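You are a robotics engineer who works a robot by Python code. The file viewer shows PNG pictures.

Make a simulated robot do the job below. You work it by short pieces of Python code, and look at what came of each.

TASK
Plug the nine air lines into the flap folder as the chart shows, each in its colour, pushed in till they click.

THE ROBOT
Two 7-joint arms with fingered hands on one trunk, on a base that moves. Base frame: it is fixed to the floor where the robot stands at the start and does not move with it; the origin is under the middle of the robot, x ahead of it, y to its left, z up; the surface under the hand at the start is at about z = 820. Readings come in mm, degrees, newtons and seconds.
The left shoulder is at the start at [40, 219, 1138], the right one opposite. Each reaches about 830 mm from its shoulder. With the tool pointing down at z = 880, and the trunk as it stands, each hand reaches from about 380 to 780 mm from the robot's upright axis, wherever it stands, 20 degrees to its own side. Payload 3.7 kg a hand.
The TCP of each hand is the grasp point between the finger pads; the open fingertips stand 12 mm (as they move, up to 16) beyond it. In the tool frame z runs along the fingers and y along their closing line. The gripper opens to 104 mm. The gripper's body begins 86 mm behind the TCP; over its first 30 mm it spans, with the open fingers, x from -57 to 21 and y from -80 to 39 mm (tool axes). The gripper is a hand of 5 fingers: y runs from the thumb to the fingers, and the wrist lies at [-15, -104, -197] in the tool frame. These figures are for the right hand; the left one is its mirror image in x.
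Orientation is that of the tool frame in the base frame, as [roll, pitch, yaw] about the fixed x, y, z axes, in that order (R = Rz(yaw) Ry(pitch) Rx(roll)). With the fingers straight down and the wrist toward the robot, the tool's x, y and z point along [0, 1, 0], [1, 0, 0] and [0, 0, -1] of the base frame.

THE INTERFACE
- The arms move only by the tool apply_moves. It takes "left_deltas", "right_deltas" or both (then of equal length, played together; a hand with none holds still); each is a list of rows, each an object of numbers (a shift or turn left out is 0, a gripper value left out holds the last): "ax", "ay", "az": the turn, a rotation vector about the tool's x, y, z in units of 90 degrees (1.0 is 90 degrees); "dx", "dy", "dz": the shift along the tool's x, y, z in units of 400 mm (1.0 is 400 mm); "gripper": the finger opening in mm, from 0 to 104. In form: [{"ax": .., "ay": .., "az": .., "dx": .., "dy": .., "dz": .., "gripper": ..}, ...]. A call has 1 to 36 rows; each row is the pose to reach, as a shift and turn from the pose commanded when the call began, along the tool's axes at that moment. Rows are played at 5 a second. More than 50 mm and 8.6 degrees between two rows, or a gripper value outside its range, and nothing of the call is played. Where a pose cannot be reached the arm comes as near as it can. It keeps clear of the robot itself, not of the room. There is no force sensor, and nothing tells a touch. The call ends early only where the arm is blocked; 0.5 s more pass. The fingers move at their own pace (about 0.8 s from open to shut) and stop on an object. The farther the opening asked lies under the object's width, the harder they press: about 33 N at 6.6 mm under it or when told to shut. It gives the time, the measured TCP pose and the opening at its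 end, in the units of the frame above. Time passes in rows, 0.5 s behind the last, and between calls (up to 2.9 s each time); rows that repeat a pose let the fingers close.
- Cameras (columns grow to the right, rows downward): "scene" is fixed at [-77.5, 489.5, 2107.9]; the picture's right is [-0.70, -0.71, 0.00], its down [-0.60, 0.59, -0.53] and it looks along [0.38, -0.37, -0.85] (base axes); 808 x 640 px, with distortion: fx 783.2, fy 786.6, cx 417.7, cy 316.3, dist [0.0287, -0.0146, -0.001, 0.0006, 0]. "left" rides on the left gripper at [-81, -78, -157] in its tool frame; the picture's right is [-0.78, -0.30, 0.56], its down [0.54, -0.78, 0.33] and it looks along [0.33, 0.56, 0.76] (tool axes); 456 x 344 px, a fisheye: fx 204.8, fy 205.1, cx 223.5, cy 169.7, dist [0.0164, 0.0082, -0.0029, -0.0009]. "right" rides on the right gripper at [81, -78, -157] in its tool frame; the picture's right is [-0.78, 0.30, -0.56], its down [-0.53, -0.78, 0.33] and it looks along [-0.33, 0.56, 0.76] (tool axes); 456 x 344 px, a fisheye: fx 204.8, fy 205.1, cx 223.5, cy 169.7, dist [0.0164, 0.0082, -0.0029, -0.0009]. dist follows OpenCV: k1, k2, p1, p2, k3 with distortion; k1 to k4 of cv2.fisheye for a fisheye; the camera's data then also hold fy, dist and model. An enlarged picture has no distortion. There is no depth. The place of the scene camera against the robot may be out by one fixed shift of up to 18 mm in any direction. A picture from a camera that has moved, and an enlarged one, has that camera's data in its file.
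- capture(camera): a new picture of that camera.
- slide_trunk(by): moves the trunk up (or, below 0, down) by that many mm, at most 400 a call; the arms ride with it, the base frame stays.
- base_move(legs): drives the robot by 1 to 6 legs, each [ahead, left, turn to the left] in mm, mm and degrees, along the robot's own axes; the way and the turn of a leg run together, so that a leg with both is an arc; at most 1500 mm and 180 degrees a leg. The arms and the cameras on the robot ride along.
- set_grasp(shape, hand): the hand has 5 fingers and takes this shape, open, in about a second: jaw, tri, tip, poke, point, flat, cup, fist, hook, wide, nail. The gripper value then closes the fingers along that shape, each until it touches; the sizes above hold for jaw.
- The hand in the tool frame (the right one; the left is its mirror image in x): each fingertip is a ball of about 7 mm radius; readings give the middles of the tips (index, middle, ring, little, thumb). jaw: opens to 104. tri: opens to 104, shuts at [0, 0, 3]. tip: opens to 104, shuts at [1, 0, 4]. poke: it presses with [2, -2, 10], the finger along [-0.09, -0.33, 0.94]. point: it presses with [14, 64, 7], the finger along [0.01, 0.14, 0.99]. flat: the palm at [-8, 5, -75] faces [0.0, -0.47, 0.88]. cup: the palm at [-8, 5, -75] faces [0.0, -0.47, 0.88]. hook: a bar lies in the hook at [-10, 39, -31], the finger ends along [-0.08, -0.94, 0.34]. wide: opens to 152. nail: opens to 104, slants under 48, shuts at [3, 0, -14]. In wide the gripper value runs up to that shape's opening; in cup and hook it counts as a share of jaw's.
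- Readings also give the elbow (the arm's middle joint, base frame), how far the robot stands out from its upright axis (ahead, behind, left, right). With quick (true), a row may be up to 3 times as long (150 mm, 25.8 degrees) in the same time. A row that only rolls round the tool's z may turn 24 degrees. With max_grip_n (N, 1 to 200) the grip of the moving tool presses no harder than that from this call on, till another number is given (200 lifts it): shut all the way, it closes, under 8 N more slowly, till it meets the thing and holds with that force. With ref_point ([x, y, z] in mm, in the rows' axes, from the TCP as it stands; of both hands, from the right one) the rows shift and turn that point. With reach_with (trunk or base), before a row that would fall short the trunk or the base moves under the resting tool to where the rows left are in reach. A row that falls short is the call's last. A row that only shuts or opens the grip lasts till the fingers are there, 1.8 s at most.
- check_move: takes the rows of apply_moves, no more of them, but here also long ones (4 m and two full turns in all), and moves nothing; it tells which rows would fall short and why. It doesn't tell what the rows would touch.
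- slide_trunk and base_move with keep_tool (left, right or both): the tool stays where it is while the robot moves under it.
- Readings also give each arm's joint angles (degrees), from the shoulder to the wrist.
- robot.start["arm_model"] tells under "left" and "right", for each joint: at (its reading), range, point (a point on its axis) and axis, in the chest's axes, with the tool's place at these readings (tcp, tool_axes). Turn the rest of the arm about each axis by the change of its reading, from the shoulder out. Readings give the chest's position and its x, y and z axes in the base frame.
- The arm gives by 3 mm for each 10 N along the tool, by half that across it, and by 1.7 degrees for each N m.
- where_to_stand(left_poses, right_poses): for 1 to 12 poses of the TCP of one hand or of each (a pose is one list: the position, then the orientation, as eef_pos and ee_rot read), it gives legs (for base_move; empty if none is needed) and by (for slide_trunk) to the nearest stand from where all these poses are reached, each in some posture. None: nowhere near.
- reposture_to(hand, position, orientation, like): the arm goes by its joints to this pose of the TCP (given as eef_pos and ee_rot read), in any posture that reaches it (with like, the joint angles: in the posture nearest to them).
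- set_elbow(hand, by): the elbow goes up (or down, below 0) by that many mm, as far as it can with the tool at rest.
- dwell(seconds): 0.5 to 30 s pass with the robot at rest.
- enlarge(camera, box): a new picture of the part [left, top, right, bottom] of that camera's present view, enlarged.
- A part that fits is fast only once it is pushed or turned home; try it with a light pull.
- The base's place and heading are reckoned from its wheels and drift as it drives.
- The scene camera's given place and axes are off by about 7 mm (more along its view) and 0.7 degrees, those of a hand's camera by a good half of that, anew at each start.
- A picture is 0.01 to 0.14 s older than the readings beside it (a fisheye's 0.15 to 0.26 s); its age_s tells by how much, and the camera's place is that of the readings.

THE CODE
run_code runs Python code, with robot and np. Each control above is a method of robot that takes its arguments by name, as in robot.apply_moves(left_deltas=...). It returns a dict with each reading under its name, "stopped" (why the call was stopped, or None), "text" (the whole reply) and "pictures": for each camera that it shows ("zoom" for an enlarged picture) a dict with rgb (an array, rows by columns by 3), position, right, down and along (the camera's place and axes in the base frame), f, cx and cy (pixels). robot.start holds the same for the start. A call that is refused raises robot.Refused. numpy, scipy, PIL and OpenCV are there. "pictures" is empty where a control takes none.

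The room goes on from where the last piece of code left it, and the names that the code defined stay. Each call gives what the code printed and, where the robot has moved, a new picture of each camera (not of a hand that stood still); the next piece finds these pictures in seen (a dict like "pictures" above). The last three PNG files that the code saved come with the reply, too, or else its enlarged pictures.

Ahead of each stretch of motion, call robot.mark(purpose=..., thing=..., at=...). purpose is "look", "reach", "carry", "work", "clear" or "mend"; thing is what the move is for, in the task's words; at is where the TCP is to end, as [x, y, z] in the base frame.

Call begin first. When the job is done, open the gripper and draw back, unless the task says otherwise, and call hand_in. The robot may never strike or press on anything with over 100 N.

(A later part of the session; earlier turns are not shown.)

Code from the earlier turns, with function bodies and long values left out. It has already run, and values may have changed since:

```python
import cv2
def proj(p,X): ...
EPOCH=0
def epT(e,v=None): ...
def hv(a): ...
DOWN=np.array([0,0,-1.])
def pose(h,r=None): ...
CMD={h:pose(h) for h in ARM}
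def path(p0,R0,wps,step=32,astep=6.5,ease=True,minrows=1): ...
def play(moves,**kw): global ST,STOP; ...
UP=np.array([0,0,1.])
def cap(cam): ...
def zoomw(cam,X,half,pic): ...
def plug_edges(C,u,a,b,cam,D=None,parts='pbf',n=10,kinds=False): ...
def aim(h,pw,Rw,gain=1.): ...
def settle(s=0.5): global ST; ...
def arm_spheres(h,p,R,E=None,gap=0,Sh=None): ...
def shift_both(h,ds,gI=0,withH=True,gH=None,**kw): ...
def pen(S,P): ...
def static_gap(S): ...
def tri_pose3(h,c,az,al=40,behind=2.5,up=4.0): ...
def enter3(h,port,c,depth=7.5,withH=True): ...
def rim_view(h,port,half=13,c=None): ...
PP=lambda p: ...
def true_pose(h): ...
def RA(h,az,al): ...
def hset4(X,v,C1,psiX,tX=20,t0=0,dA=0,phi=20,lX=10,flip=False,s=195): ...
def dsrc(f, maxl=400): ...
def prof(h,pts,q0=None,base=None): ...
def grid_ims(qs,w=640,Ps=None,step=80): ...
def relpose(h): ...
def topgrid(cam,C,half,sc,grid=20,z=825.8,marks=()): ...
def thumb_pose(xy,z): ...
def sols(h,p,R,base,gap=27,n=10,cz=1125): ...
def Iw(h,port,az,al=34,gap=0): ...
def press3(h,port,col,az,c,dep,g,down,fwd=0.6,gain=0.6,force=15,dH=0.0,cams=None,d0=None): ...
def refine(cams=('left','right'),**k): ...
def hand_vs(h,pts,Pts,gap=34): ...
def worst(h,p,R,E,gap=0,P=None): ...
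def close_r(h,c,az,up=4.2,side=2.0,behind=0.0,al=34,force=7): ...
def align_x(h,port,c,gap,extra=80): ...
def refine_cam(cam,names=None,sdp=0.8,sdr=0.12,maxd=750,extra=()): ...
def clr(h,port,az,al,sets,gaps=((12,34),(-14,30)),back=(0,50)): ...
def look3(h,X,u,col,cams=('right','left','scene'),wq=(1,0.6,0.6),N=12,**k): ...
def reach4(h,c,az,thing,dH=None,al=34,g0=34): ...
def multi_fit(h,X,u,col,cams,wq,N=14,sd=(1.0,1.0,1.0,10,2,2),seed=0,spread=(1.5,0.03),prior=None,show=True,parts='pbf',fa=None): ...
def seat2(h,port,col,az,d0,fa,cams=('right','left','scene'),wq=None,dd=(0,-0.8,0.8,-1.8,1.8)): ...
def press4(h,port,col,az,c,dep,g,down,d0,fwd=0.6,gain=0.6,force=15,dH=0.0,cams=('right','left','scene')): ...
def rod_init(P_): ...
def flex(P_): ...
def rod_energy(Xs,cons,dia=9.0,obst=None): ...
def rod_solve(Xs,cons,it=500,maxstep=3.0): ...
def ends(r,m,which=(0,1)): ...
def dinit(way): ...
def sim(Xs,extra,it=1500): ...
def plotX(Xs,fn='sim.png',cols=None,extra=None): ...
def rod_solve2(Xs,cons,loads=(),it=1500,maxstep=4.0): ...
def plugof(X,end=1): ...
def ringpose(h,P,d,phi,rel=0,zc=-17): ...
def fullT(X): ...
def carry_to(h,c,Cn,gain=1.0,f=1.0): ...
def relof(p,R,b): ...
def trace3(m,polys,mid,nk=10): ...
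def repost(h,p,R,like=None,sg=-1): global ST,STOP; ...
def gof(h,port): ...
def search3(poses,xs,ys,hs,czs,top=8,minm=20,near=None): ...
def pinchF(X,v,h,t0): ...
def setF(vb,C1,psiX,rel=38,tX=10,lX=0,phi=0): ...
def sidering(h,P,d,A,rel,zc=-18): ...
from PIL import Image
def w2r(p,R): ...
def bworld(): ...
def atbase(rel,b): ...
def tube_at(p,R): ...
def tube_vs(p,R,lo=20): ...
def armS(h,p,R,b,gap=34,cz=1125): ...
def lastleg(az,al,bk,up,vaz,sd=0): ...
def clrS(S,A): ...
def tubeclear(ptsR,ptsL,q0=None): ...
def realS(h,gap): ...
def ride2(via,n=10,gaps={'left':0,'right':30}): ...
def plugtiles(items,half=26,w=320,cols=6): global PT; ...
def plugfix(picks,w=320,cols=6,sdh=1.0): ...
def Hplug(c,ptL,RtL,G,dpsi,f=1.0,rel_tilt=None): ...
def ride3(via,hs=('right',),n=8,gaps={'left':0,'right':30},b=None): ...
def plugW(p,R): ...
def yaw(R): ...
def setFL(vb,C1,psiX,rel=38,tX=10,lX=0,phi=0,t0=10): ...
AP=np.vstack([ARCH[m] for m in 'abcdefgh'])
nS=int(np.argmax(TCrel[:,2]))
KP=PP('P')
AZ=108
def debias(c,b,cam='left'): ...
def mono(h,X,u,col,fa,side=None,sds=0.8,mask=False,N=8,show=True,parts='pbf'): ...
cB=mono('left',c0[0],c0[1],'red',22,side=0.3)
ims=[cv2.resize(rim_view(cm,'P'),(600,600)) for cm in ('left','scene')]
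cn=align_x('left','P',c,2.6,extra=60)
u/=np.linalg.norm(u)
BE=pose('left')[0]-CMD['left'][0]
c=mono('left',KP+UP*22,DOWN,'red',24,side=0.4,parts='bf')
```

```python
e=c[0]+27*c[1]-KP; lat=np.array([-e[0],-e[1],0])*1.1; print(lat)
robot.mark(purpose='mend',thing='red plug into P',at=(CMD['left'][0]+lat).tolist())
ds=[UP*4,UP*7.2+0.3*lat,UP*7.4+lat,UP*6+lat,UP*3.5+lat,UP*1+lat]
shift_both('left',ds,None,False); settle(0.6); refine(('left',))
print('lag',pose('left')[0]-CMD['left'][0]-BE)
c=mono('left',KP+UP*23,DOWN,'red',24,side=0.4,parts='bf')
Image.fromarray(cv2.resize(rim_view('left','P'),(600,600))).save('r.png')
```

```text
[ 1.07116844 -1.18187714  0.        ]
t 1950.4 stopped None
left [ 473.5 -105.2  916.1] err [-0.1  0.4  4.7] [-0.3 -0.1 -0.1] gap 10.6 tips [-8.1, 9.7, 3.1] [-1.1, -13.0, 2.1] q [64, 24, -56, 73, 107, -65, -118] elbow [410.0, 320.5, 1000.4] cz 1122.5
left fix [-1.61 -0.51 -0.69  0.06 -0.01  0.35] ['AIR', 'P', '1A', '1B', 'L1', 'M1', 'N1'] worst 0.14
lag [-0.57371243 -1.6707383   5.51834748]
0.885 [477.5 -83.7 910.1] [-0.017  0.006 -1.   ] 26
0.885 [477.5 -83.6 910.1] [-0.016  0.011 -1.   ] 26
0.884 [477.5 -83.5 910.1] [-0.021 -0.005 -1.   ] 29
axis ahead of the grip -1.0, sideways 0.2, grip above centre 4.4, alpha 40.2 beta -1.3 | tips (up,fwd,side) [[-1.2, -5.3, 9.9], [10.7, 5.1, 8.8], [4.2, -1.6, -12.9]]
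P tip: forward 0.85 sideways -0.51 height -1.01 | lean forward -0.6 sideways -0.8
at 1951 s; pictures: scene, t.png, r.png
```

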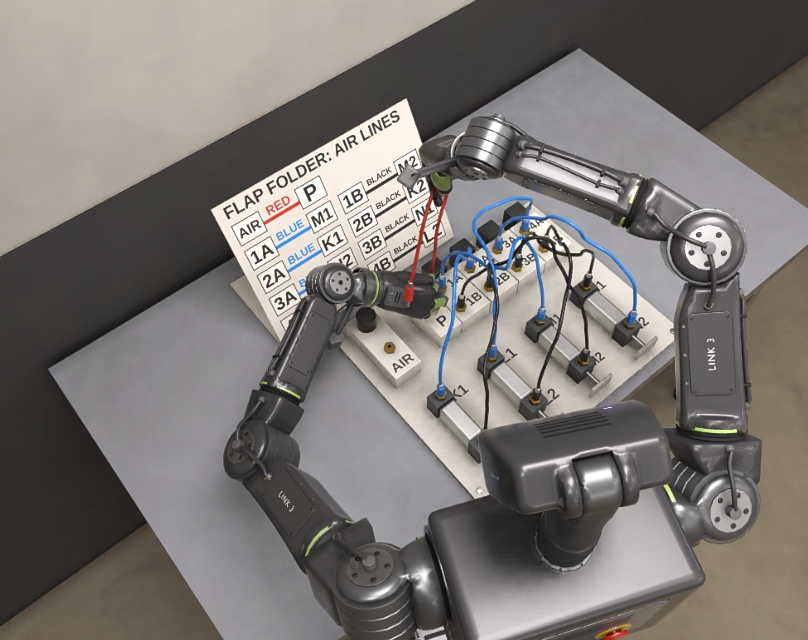

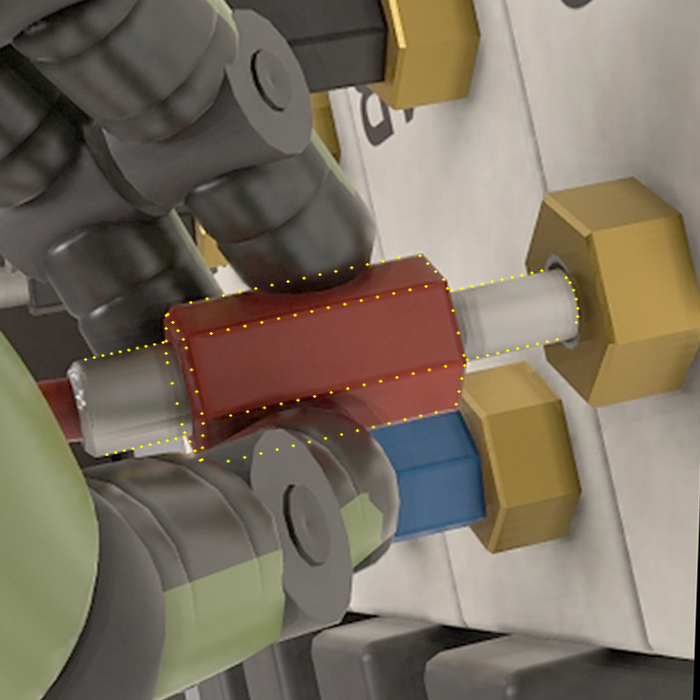

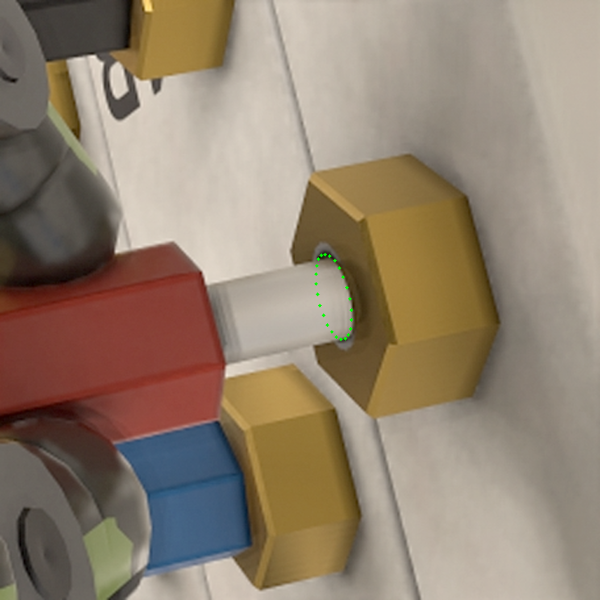

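```python
def mouth(h,port,half=7.5):
    K=PP(port); q=zoomw(h,K+UP*1.5,half,cap(h))[1]; k=900/q['rgb'].shape[1]
    im=cv2.resize((255*(q['rgb']/255.)**0.8).astype(np.uint8),None,fx=k,fy=k,interpolation=cv2.INTER_CUBIC); im2=im.copy()
    for r_,col_ in ((3.75,(0,255,0)),(4.6,(255,255,0))):
        for a in range(0,360,10): cv2.circle(im2,tuple(((proj(q,K+r_*hv(a))[0]+0.5)*k).astype(int)),2,col_,-1)
    d=K-q['position']; print('elev',np.degrees(np.arcsin(-d[2]/np.linalg.norm(d))).round(1),'az',np.degrees(np.arctan2(d[1],d[0])).round(),'px/mm',np.linalg.norm(proj(q,K+UP)-proj(q,K))*k)
    Image.fromarray(np.hstack([im,im2])).save('r.png')
mouth('left','P')
```

```text
elev 20.5 az -98.0 px/mm 16.223594203650062
at 1951 s; pictures: r.png
```

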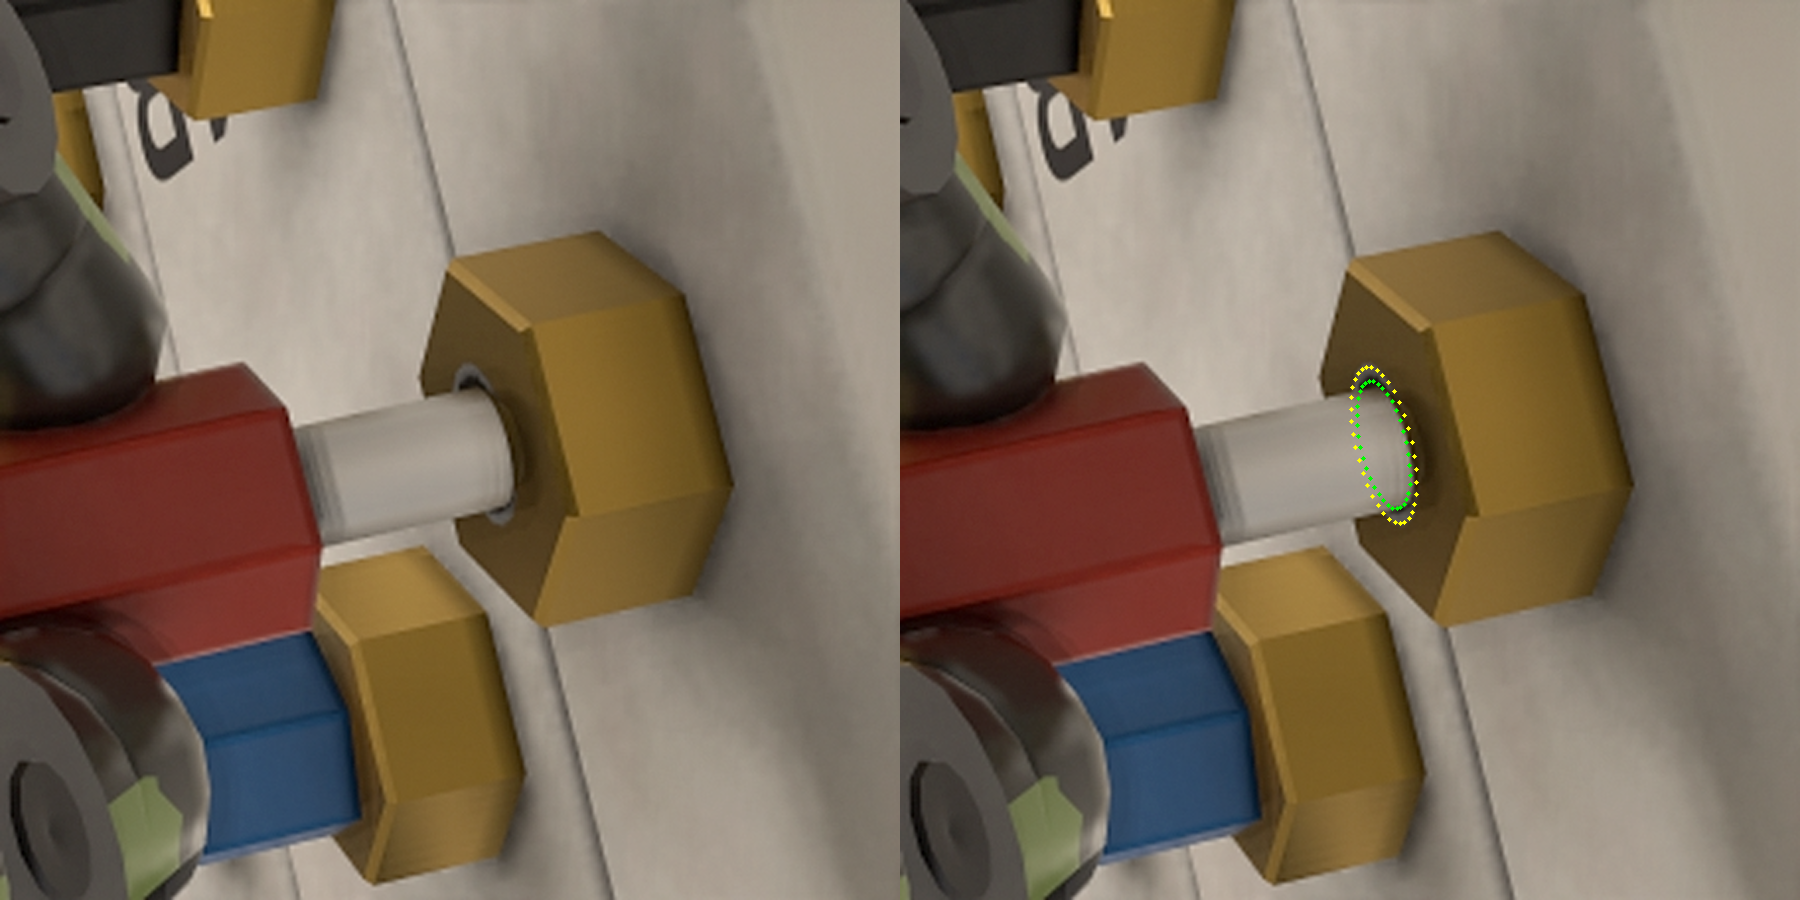

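```python
p=robot.enlarge(camera='left',box=[22,112,66,156])['pictures']['zoom']; Image.fromarray(p['rgb']).resize((800,int(800*p['rgb'].shape[0]/p['rgb'].shape[1])),Image.LANCZOS).save('t.png')
dsrc(plug_edges)
```

```text
plug_edges (C, u, a, b, cam, D=None, parts='pbf', n=10, kinds=False)
  D copy to_bool pop_jump_if_tr DIM ->D; np .array C float ()/2 ->C; l0 ->P; l0 ->T; l0 ->W; l0 ->K;
  n t1 K P T W t4 <code> make_function set_function_a set_function_a ->seg;
  cam C - ->('v', 'v'); u @ ->('vu', 'v'); vu u * - ->vp; np .linalg .norm vp ()/1 ->('dist', 'vp'); dist /= ->vp; np .cross u vp ()/2 ->s; 13.0 ->('hb', 'vu'); dist / ->cot;
  C s seg u t4 <code> make_function set_function_a ->cyl;
  D cot t2 <code> make_function set_function_a ->hid;
  'p' parts contains_op pop_jump_if_fa
  cyl D 'Rp' [] hb cot 0 bool(<) pop_jump_if_fa hid D 'Rp' [] ()/1 jump_forward 0 + hb D 'Lp' [] + 1.0 - 1.0 ()/4
  cot 0 bool(<) pop_jump_if_fa 1 jump_forward -1 ->side; abs cot ()/1 1 bool(<) pop_jump_if_fa 2.55 hb D 'Lp' [] + t2 jump_forward 3.5 hb D 'Lp' [] + 1 - t2 unpack_sequenc ->R; ->s0;
  np .linspace -1.1 1.1 7 ()/3 get_iter for_iter ->t;
  P .append C u s0 * + R side np .cos t ()/1 * vp * np .sin t ()/1 s * + * + ()/1 T .append side neg np .sin t ()/1 * vp * np .cos t ()/1 s * + ()/1 W .append 0.6 ()/1 K .append 0 ()/1 jump_backward
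  end_for
  'f' parts contains_op pop_jump_if_fa cyl D 'Rf' [] hb neg D 'Lf' [] - 1 + hb neg cot 0 bool(>) pop_jump_if_fa hid D 'Rf' [] ()/1 jump_forward 0 - 0.7 ()/4
  'b' parts contains_op pop_jump_if_fa
  range 6 ()/1 get_iter k swap l0 swap get_iter for_iter ->k; D 'Rb' [] np .cos k np .pi * 3 / ()/1 a * np .sin k np .pi * 3 / ()/1 b * + * list_append jump_backward end_for ->co; ->k;
  range 6 ()/1 get_iter k swap l0 swap get_iter for_iter ->k; co k [] co k 1 + 6 % [] + 2 / cam C - co k [] co k 1 + 6 % [] + 2 / - @ 0 > list_append jump_backward end_for ->vis; ->k;
  range 6 ()/1 get_iter for_iter ->k;
  vis k [] vis k 1 - [] bool(!=) pop_jump_if_fa seg C co k [] + 12.2 u * - C co k [] + hb u * + 1.0 1 n 4 + ()/5 jump_forward
  vis k [] to_bool pop_jump_if_fa seg C co k [] + 12.2 u * - C co k [] + hb u * + 0.5 2 n 4 + ()/5
  1 hb 1.0 t3 (-1, -12.7, 0.95) t2 get_iter for_iter unpack_sequenc ->sg; ->e; ->f;
  cam C - e u * - sg u * @ 0 > ->capvis;
  vis k [] to_bool pop_jump_if_tr capvis to_bool pop_jump_if_tr jump_backward seg C f co k [] * + e u * + C f co k 1 + 6 % [] * + e u * + vis k [] capvis bool(!=) pop_jump_if_fa 1.0 jump_forward 0.4 vis k [] capvis bool(!=) pop_jump_if_fa 1 jump_forward 2 4 ()/5 jump_backward
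  end_for jump_backward
  end_for
  np .array P ()/1 np .array T ()/1 np .array W ()/1 t3 kinds to_bool pop_jump_if_fa np .array K ()/1 t1 + RET () + RET
  swap
  swap ->k; reraise
  swap
  swap ->k; reraise
at 1951 s; pictures: t.png
```

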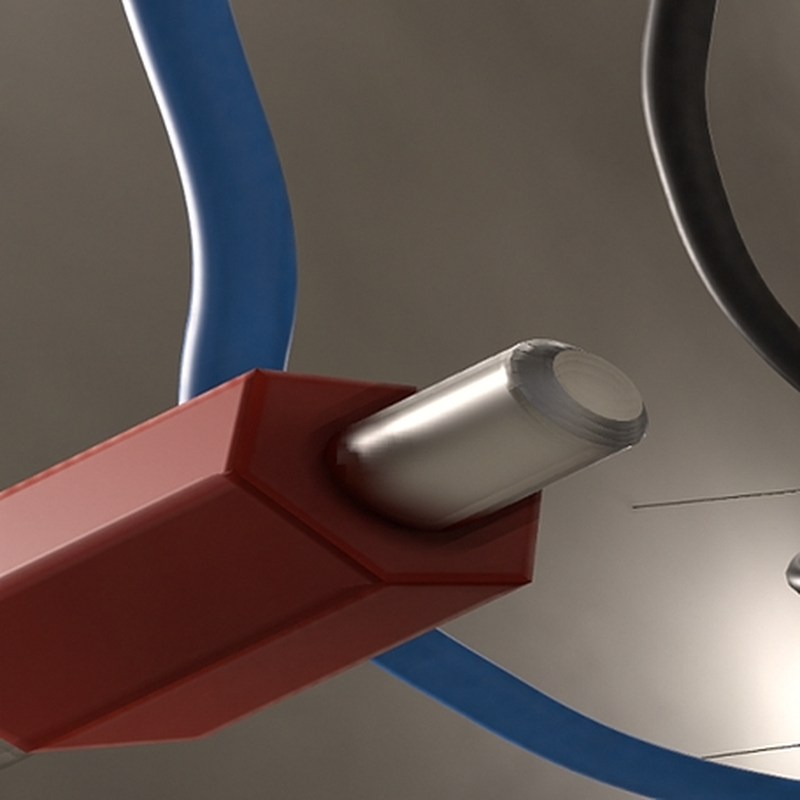

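```python
lat=3.1*hv(-98)+0.5*hv(172)
robot.mark(purpose='mend',thing='red plug into P',at=(CMD['left'][0]+lat).tolist())
ds=[UP*4,UP*8,UP*8.6+0.4*lat,UP*8.6+lat,UP*8.2+lat,UP*6+lat,UP*3.8+lat,UP*1.8+lat]
shift_both('left',ds,None,False); settle(0.6); refine(('left',))
print('lag',pose('left')[0]-CMD['left'][0]-BE); mouth('left','P')
```

```text
t 1953.0 stopped None
left [ 472.4 -108.   914.2] err [-0.2  0.5  1. ] [ 0.1  0.  -0.1] gap 9.6 tips [-8.4, 9.3, 4.6] [-0.7, -13.5, 2.8] q [64, 23, -56, 72, 107, -65, -118] elbow [412.5, 319.8, 1001.1] cz 1122.3
left fix [-0.78  0.23 -0.52 -0.01 -0.    0.4 ] ['AIR', 'P', '1A', '1B', 'L1', 'M1', 'N1'] worst 0.16
lag [-0.79667779 -1.48654606  1.81834748]
elev 20.6 az -98.0 px/mm 16.53062064314039
at 1954 s; pictures: scene, left, r.png
```

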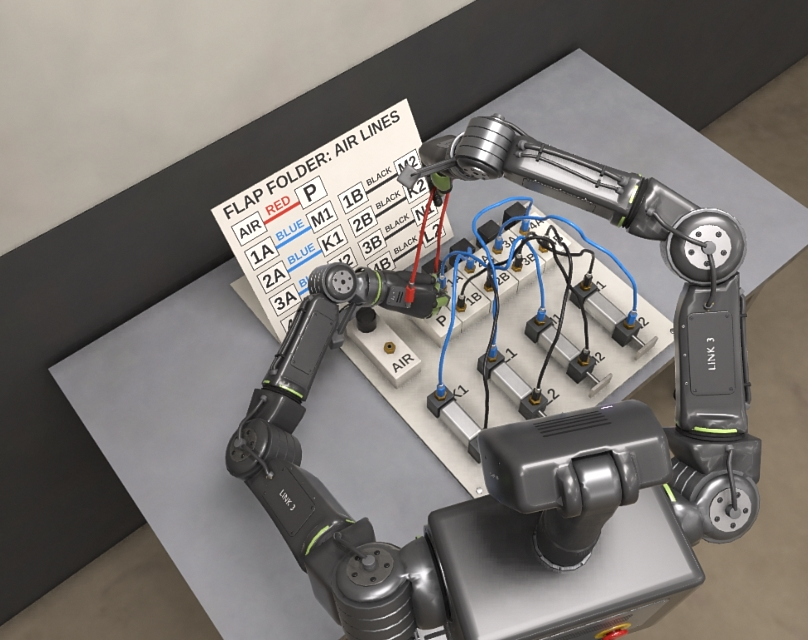

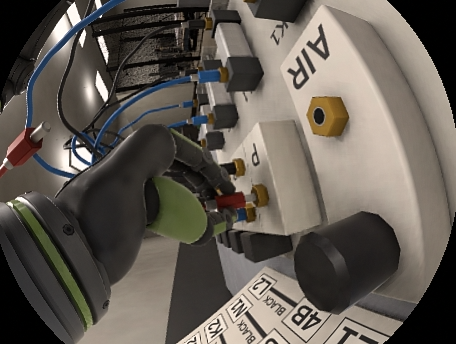

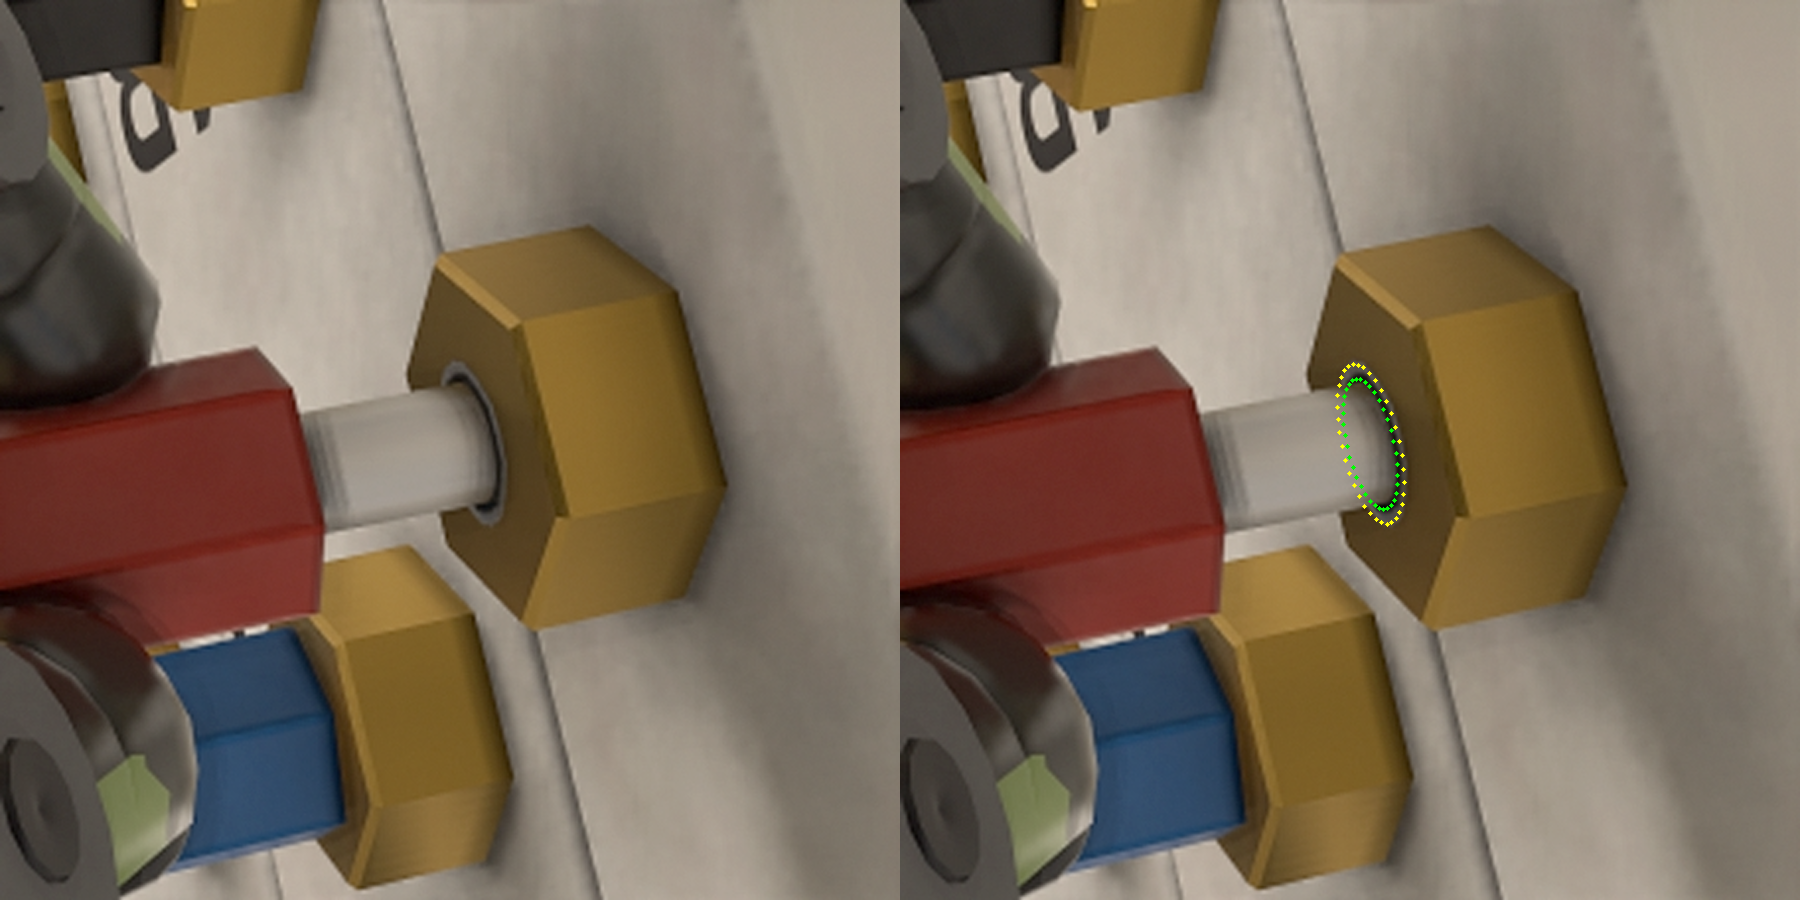

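```python
robot.mark(purpose='work',thing='red plug into P',at=(CMD['left'][0]-UP*4.5).tolist())
shift_both('left',[-UP*1.5,-UP*3,-UP*4.5],None,True); settle(0.6)
c,dep,g=seat2('left','P','red',AZ,5.8,24,cams=('left',),dd=(0,-1,1,-2,2)); mouth('left','P')
```

```text
t 1954.8 stopped None
left [ 471.7 -107.2  911.7] err [-0.9  1.3  3. ] [-0.1  0.  -0. ] gap 9.6 tips [-8.4, 9.3, 4.6] [1.1, -13.8, 2.3] q [63, 23, -56, 72, 107, -65, -118] elbow [409.7, 319.1, 997.5] cz 1122.1
right [ 469.1 -120.6 1163.1] err [-0.8 -1.4 -1.3] [-0.2 -0.1  0. ] gap 0.0 tips [3.9, -11.0, -3.0] [-6.5, 7.8, -4.1] q [131, 13, -112, 70, 104, -68, 47] elbow [87.8, -187.3, 1323.9] cz 1122.1
left fix [-0.97  0.48 -0.45  0.04  0.05  0.38] ['AIR', 'P', '1A', '1B', 'M1', 'N1'] worst 0.2
P depth 4.0 lean fwd -2.2 side 1.7 flat 28 score 0.88 | grip fwd 4.5 side -1.8 up 26.4 alt [(0.88, np.float64(4.0)), (0.88, np.float64(4.0)), (0.88, np.float64(4.0)), (0.88, np.float64(4.0)), (0.88, np.float64(4.0))]
lag [-1.3 -0.5  3.9]
axis ahead of the grip -3.4, sideways -0.7, grip above centre 3.5, alpha 38.8 beta -3.8 | tips (up,fwd,side) [[-3.0, -1.9, 10.8], [11.3, 9.0, 10.4], [4.3, 2.3, -12.8]]
elev 19.9 az -98.0 px/mm 16.59368969959093
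at 1956 s; pictures: scene, right, t.png, r.png
```

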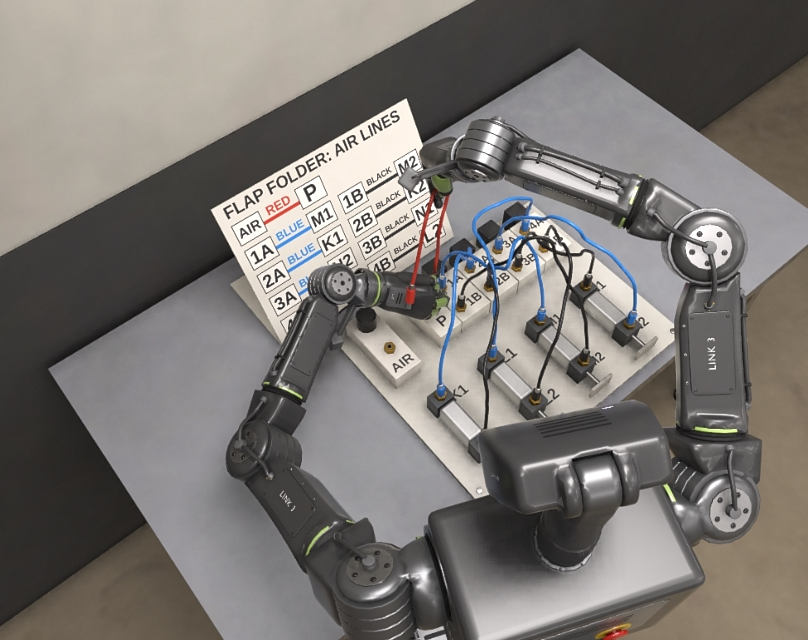

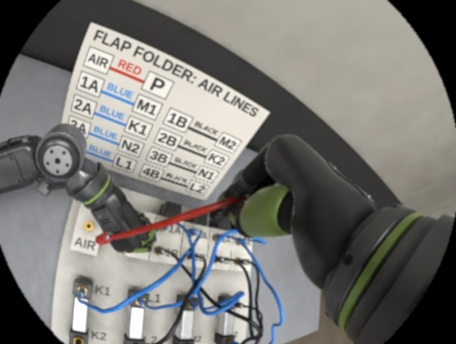

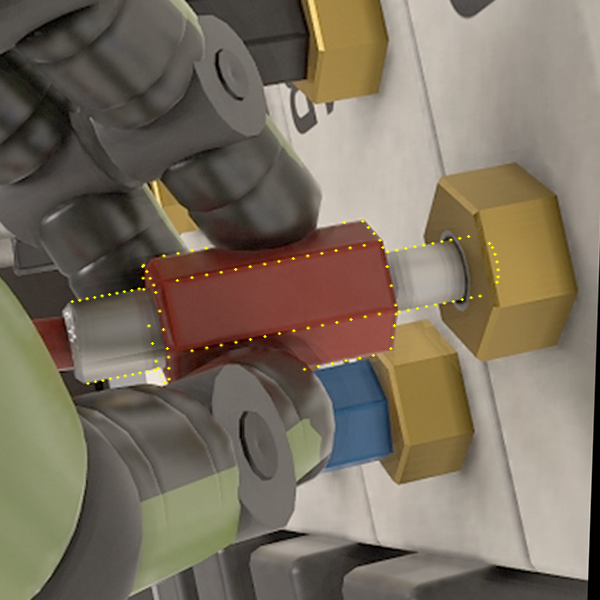

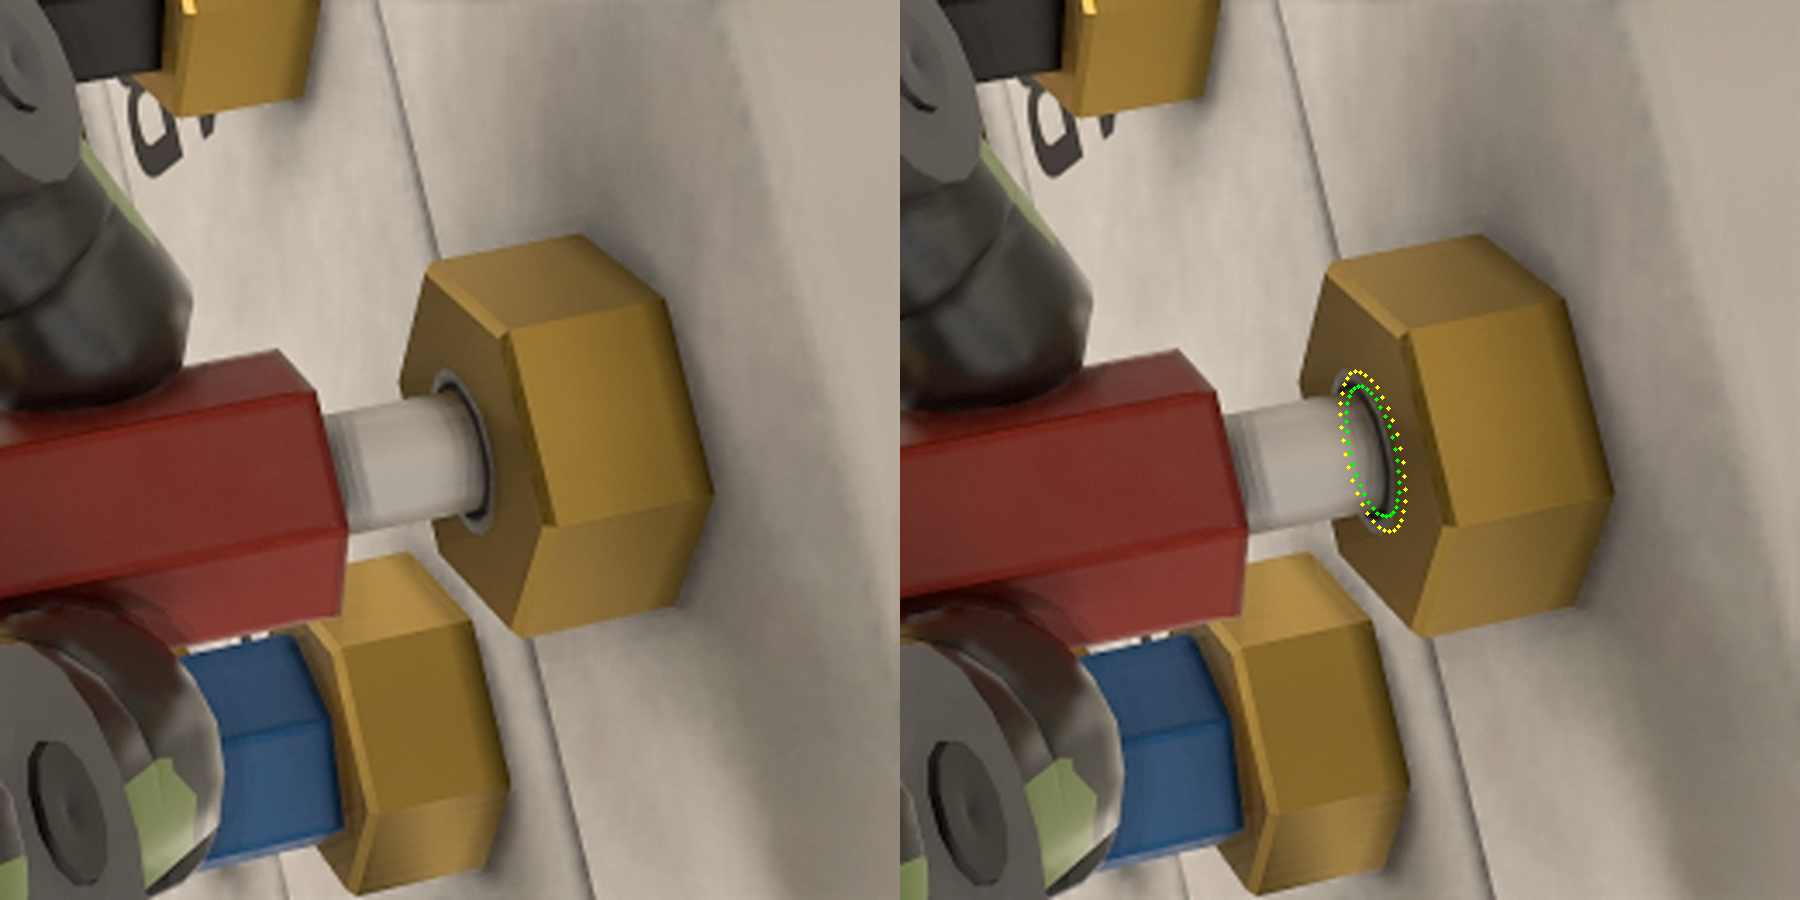

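```python
c,dep,g=press4('left','P','red',AZ,c,dep,g,down=7.5,d0=9.3,fwd=0.8,gain=1.2,force=20,dH=5,cams=('left',))
```

```text
nudge [0.6 1.5 0. ] down 7.5
t 1956.9 stopped None
left [ 472.5 -106.6  906.9] err [-0.9  1.2  5.7] [-0.4 -0.  -0. ] gap 6.2 tips [-9.8, 10.4, 4.4] [0.0, -12.1, 1.8] q [62, 23, -55, 71, 107, -65, -119] elbow [407.6, 318.9, 996.3] cz 1122.3
right [ 470.2 -118.7 1160.1] err [0.3 0.5 0.7] [-0.2 -0.1  0. ] gap 0.0 tips [3.5, -9.8, -2.1] [-6.6, 6.7, -2.0] q [131, 13, -112, 70, 104, -68, 48] elbow [89.0, -187.7, 1321.9] cz 1122.3
left fix [-1.55  0.23 -0.56 -0.03  0.02  0.34] ['AIR', 'P', '1A', '1B', 'M1', 'N1'] worst 0.29
P depth 9.3 lean fwd -1.8 side 1.8 flat 33 score 1.03 | grip fwd 4.0 side -1.1 up 21.6 alt [(1.03, np.float64(9.3)), (1.03, np.float64(9.2)), (1.02, np.float64(9.2)), (1.02, np.float64(9.1)), (1.01, np.float64(9.0))]
lag [-1.4 -0.8  6.6]
axis ahead of the grip -3.3, sideways 0.0, grip above centre 4.0, alpha 39.1 beta -4.1 | tips (up,fwd,side) [[-3.3, -3.0, 11.3], [10.5, 6.3, 7.6], [4.3, 1.1, -11.9]]
at 1959 s; pictures: scene, right, left, t.png
```

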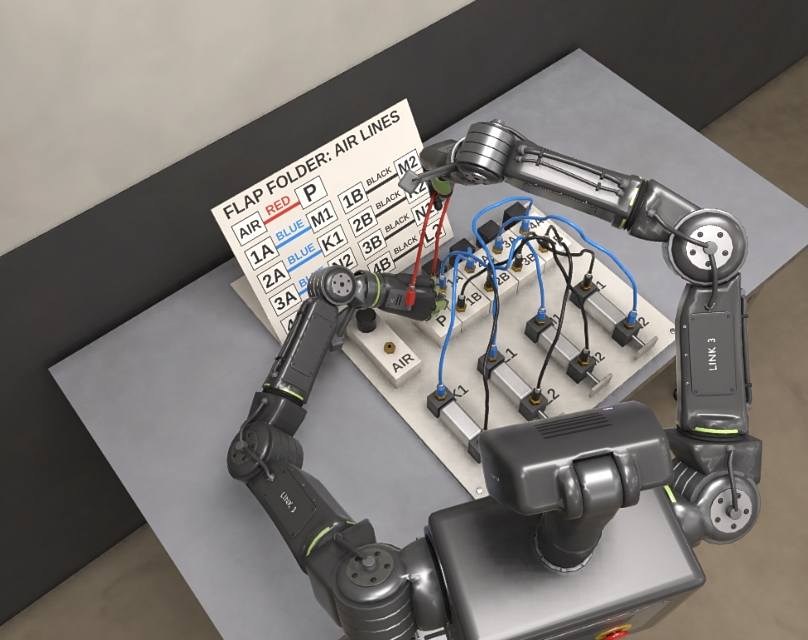

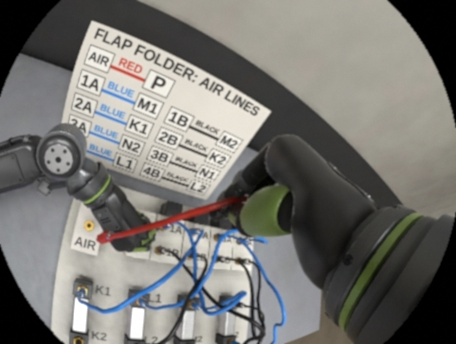

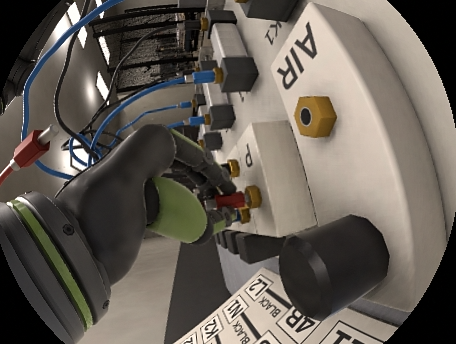

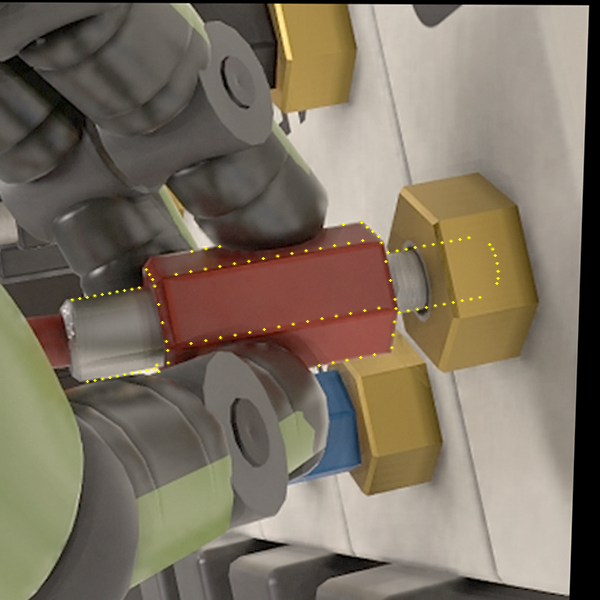

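```python
c,dep,g=press4('left','P','red',AZ,c,dep,g,down=8,d0=14.2,fwd=0.6,gain=1.2,force=23,dH=4,cams=('left',))
```

```text
nudge [0.7 1.3 0. ] down 8
t 1959.9 stopped None
left [ 474.1 -106.5  903.9] err [-0.2  0.6 10.7] [-0.9  0.1 -0.1] gap 6.2 tips [-9.8, 10.4, 4.4] [0.4, -9.7, 2.0] q [62, 23, -55, 71, 107, -65, -120] elbow [406.0, 322.0, 992.2] cz 1123.0
right [ 469.4 -118.3 1154.5] err [-0.5  0.9 -0.9] [-0.1 -0.1  0. ] gap 0.0 tips [3.3, -9.1, -1.0] [-5.9, 6.9, -3.3] q [131, 13, -112, 71, 104, -67, 48] elbow [89.2, -186.8, 1323.3] cz 1123.0
left fix [-2.67 -0.04 -0.85 -0.06 -0.    0.32] ['AIR', 'P', '1A', '1B', 'L1', 'M1', 'N1'] worst 0.14
P depth 10.4 lean fwd -2.0 side 4.7 flat 33 score 1.08 | grip fwd 3.3 side -1.1 up 19.5 alt [(1.08, np.float64(10.4)), (1.08, np.float64(10.4)), (1.08, np.float64(10.4)), (1.08, np.float64(10.3)), (1.08, np.float64(10.2))]
lag [-0.7 -1.4 11.5]
axis ahead of the grip -2.5, sideways 1.4, grip above centre 3.0, alpha 38.3 beta -7.2 | tips (up,fwd,side) [[-3.8, -3.7, 10.2], [15.3, 8.9, 2.8], [3.1, 0.7, -10.9]]
at 1961 s; pictures: scene, right, t.png
```

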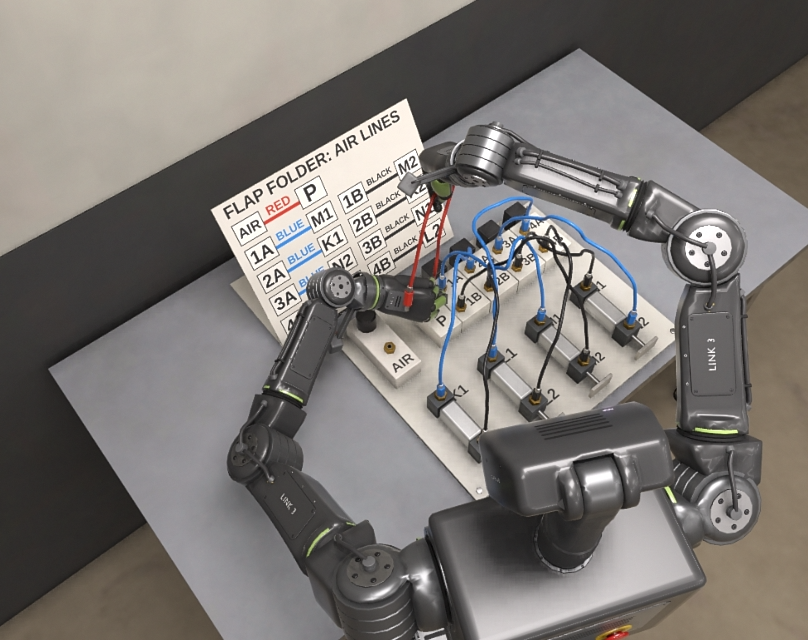

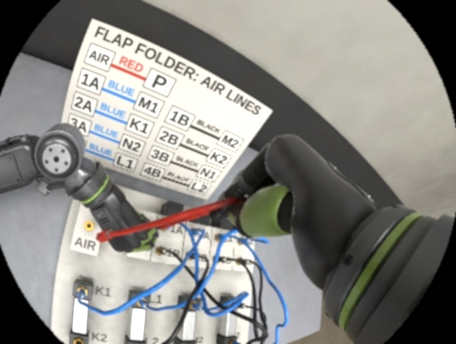

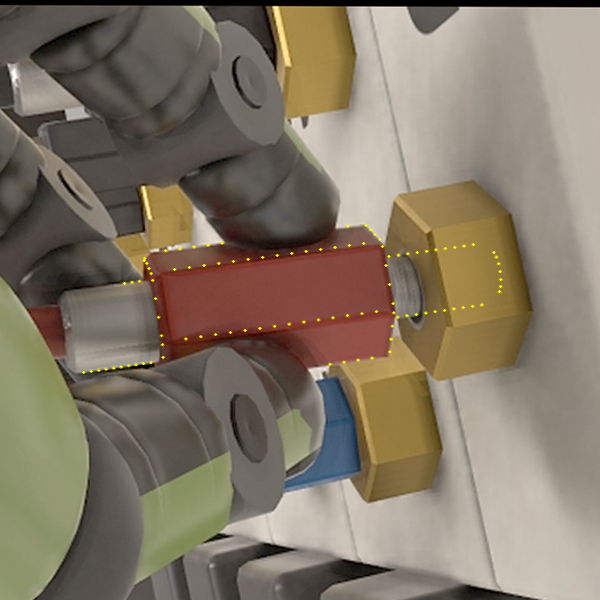

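```python
pn=pose('left')[0]-BE; Rc=CMD['left'][1]
robot.mark(purpose='mend',thing='red plug in P',at=pn.tolist())
play({'left':([(0.5*(CMD['left'][0]+pn),Rc),(pn-UP*1,Rc),(pn-UP*1,Rc),(pn+UP*1.0,Rc)],[0,0,24,26])}); settle(0.6)
c,dep,g=seat2('left','P','red',AZ,10.0,30,cams=('left',),dd=(0,-1,1,-2))
```

```text
t 1962.7 stopped None
left [ 476.  -107.2  906.8] err [2.4 1.2 1.1] [ 0.1 -0.1 -0.1] gap 27.0 tips [-8.9, 20.2, 3.6] [0.2, -20.6, 2.9] q [62, 23, -55, 71, 106, -65, -119] elbow [407.0, 316.0, 997.5] cz 1123.1
left fix [-2.09  0.76 -0.23 -0.03  0.04  0.39] ['AIR', 'P', '1A', '1B', 'L1', 'M1'] worst 0.29
P depth 10.1 lean fwd -3.3 side 2.1 flat 30 score 1.00 | grip fwd 6.3 side 1.3 up 19.7 alt [(1.0, np.float64(10.1)), (1.0, np.float64(10.1)), (1.0, np.float64(10.1)), (1.0, np.float64(10.1)), (1.0, np.float64(10.1))]
lag [ 2.1 -0.7  2.2]
axis ahead of the grip -4.5, sideways 2.0, grip above centre 3.1, alpha 37.7 beta -4.1 | tips (up,fwd,side) [[-2.5, -1.7, 18.9], [11.5, 10.0, 17.5], [2.1, 3.3, -22.3]]
at 1964 s; pictures: scene, left, t.png
```

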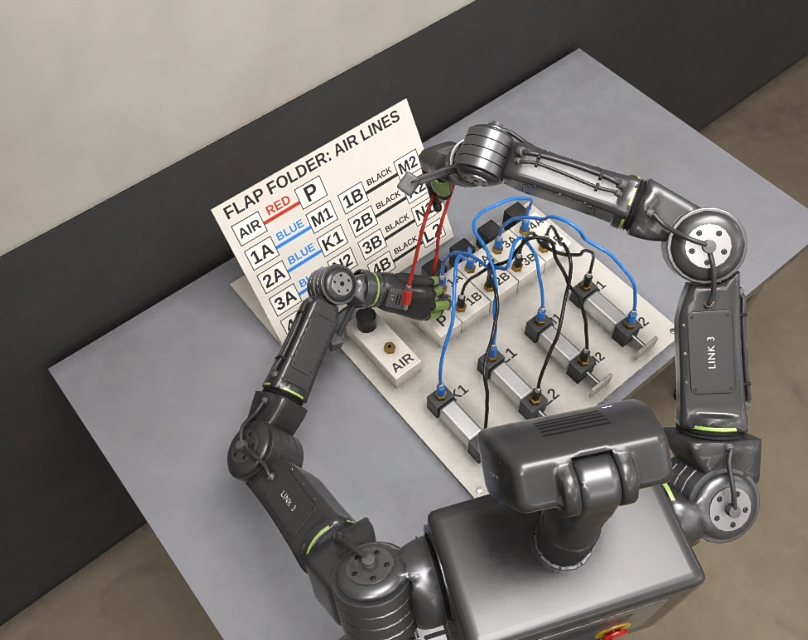

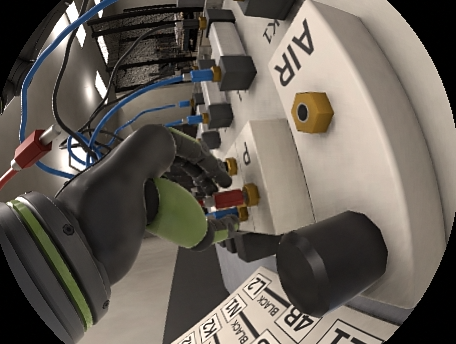

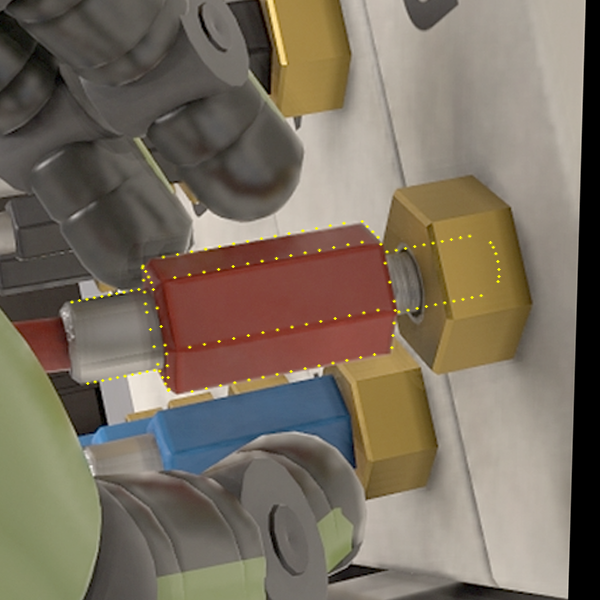

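```python
AZ=117
cu=(KP+UP*16.9+0.4*(-hv(AZ))+0.3*hv(AZ+90),DOWN)+tuple(c[2:])
p_,R_=tri_pose3('left',cu,AZ,39,0,4.6); S=arm_spheres('left',p_,R_,None,26); print(round(-pen(S,tube_at(*true_pose('right'))[:nS]).max()),round(-pen(S,AP).max()),round(static_gap(S)))
t=aim('left',*tri_pose3('left',cu,AZ,39,-0.5,4.8)); pts=path(*CMD['left'],[t],step=4,astep=3,minrows=3)
robot.mark(purpose='mend',thing='red plug in P',at=t[0].tolist())
play({'left':(pts,26)}); settle(0.6)
c,dep,g=seat2('left','P','red',AZ,10.0,30,cams=('left',),dd=(0,-1,1))
```

```text
12 25 47
t 1965.4 stopped None
left [ 469.8 -102.9  908.4] err [-0.2  1.   0.8] [-0.3  0.2 -0.2] gap 27.0 tips [-8.9, 20.2, 3.6] [0.2, -20.6, 2.9] q [61, 28, -59, 84, 99, -53, -106] elbow [409.3, 347.5, 989.8] cz 1120.3
left fix [-2.39 -1.4   0.05  0.   -0.02  0.29] ['AIR', 'P', '1B', 'M1', 'M2', 'N1'] worst 0.32
P depth 10.3 lean fwd -3.5 side 3.2 flat 24 score 1.05 | grip fwd -0.8 side -1.9 up 22.5 alt [(1.05, np.float64(10.3)), (1.05, np.float64(10.3)), (1.05, np.float64(10.3)), (1.05, np.float64(10.3)), (1.05, np.float64(10.3))]
lag [-0.6 -1.   1.7]
axis ahead of the grip 2.5, sideways -0.1, grip above centre 5.8, alpha 35.4 beta -3.6 | tips (up,fwd,side) [[-0.2, -8.4, 21.0], [14.3, 2.7, 19.7], [5.1, -3.7, -20.2]]
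at 1966 s; pictures: scene, left, t.png
```

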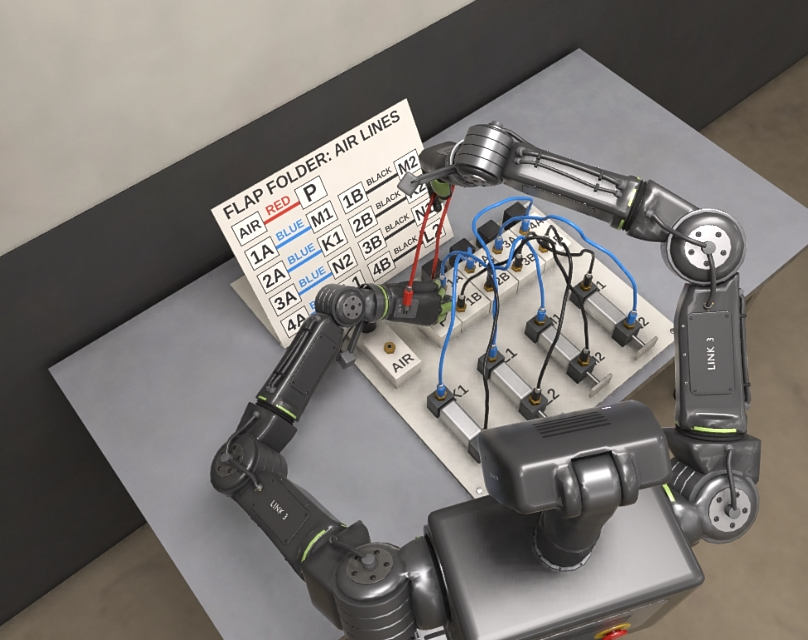

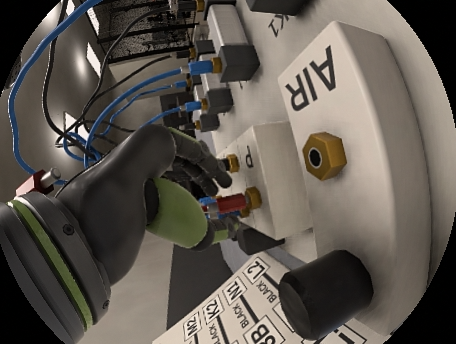

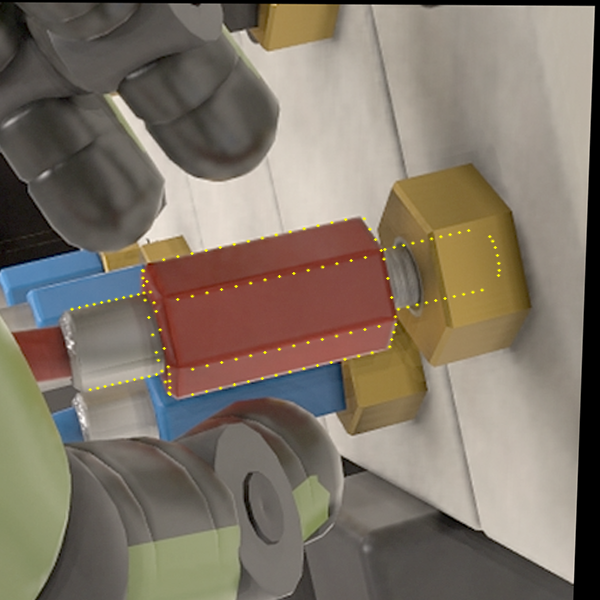

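```python
Re,_=epT(EPOCH); pc,Rc=CMD['left']; d=Re.T@(-hv(AZ)*1.7+UP*-0.8+0.5*np.cross(UP,-hv(AZ)))
robot.mark(purpose='mend',thing='red plug in P',at=(pc+d).tolist())
play({'left':([(pc+d,Rc)]*3,[24,20,0])},max_grip_n=10); settle(0.6)
BE=pose('left')[0]-CMD['left'][0]; print(BE)
c,dep,g=seat2('left','P','red',AZ,10.2,26,cams=('left',),dd=(0,-1,1))
```

```text
t 1967.9 stopped None
left [ 472.1 -102.4  905.5] err [ 0.9  2.8 -1.3] [ 0.1 -0.   0.1] gap 10.6 tips [-7.6, 10.1, 3.7] [-0.5, -14.4, 2.8] q [61, 28, -59, 84, 98, -53, -105] elbow [407.9, 344.3, 990.3] cz 1120.3
[ 0.82581573  3.23591792 -1.47305389]
left fix [-1.92 -0.44  0.29  0.02  0.07  0.37] ['AIR', 'P', '1B', 'L1', 'M1', 'N1'] worst 0.11
P depth 9.9 lean fwd -1.3 side -0.3 flat 25 score 0.94 | grip fwd -0.2 side -0.8 up 20.8 alt [(0.94, np.float64(9.9)), (0.94, np.float64(9.9)), (0.94, np.float64(9.9)), (0.94, np.float64(9.9)), (0.94, np.float64(9.9))]
lag [0. 0. 0.]
axis ahead of the grip 0.7, sideways -0.9, grip above centre 3.7, alpha 37.8 beta 0.5 | tips (up,fwd,side) [[-2.5, -6.1, 11.3], [9.6, 3.8, 12.0], [3.9, -2.4, -13.2]]
at 1968 s; pictures: scene, left, t.png
```

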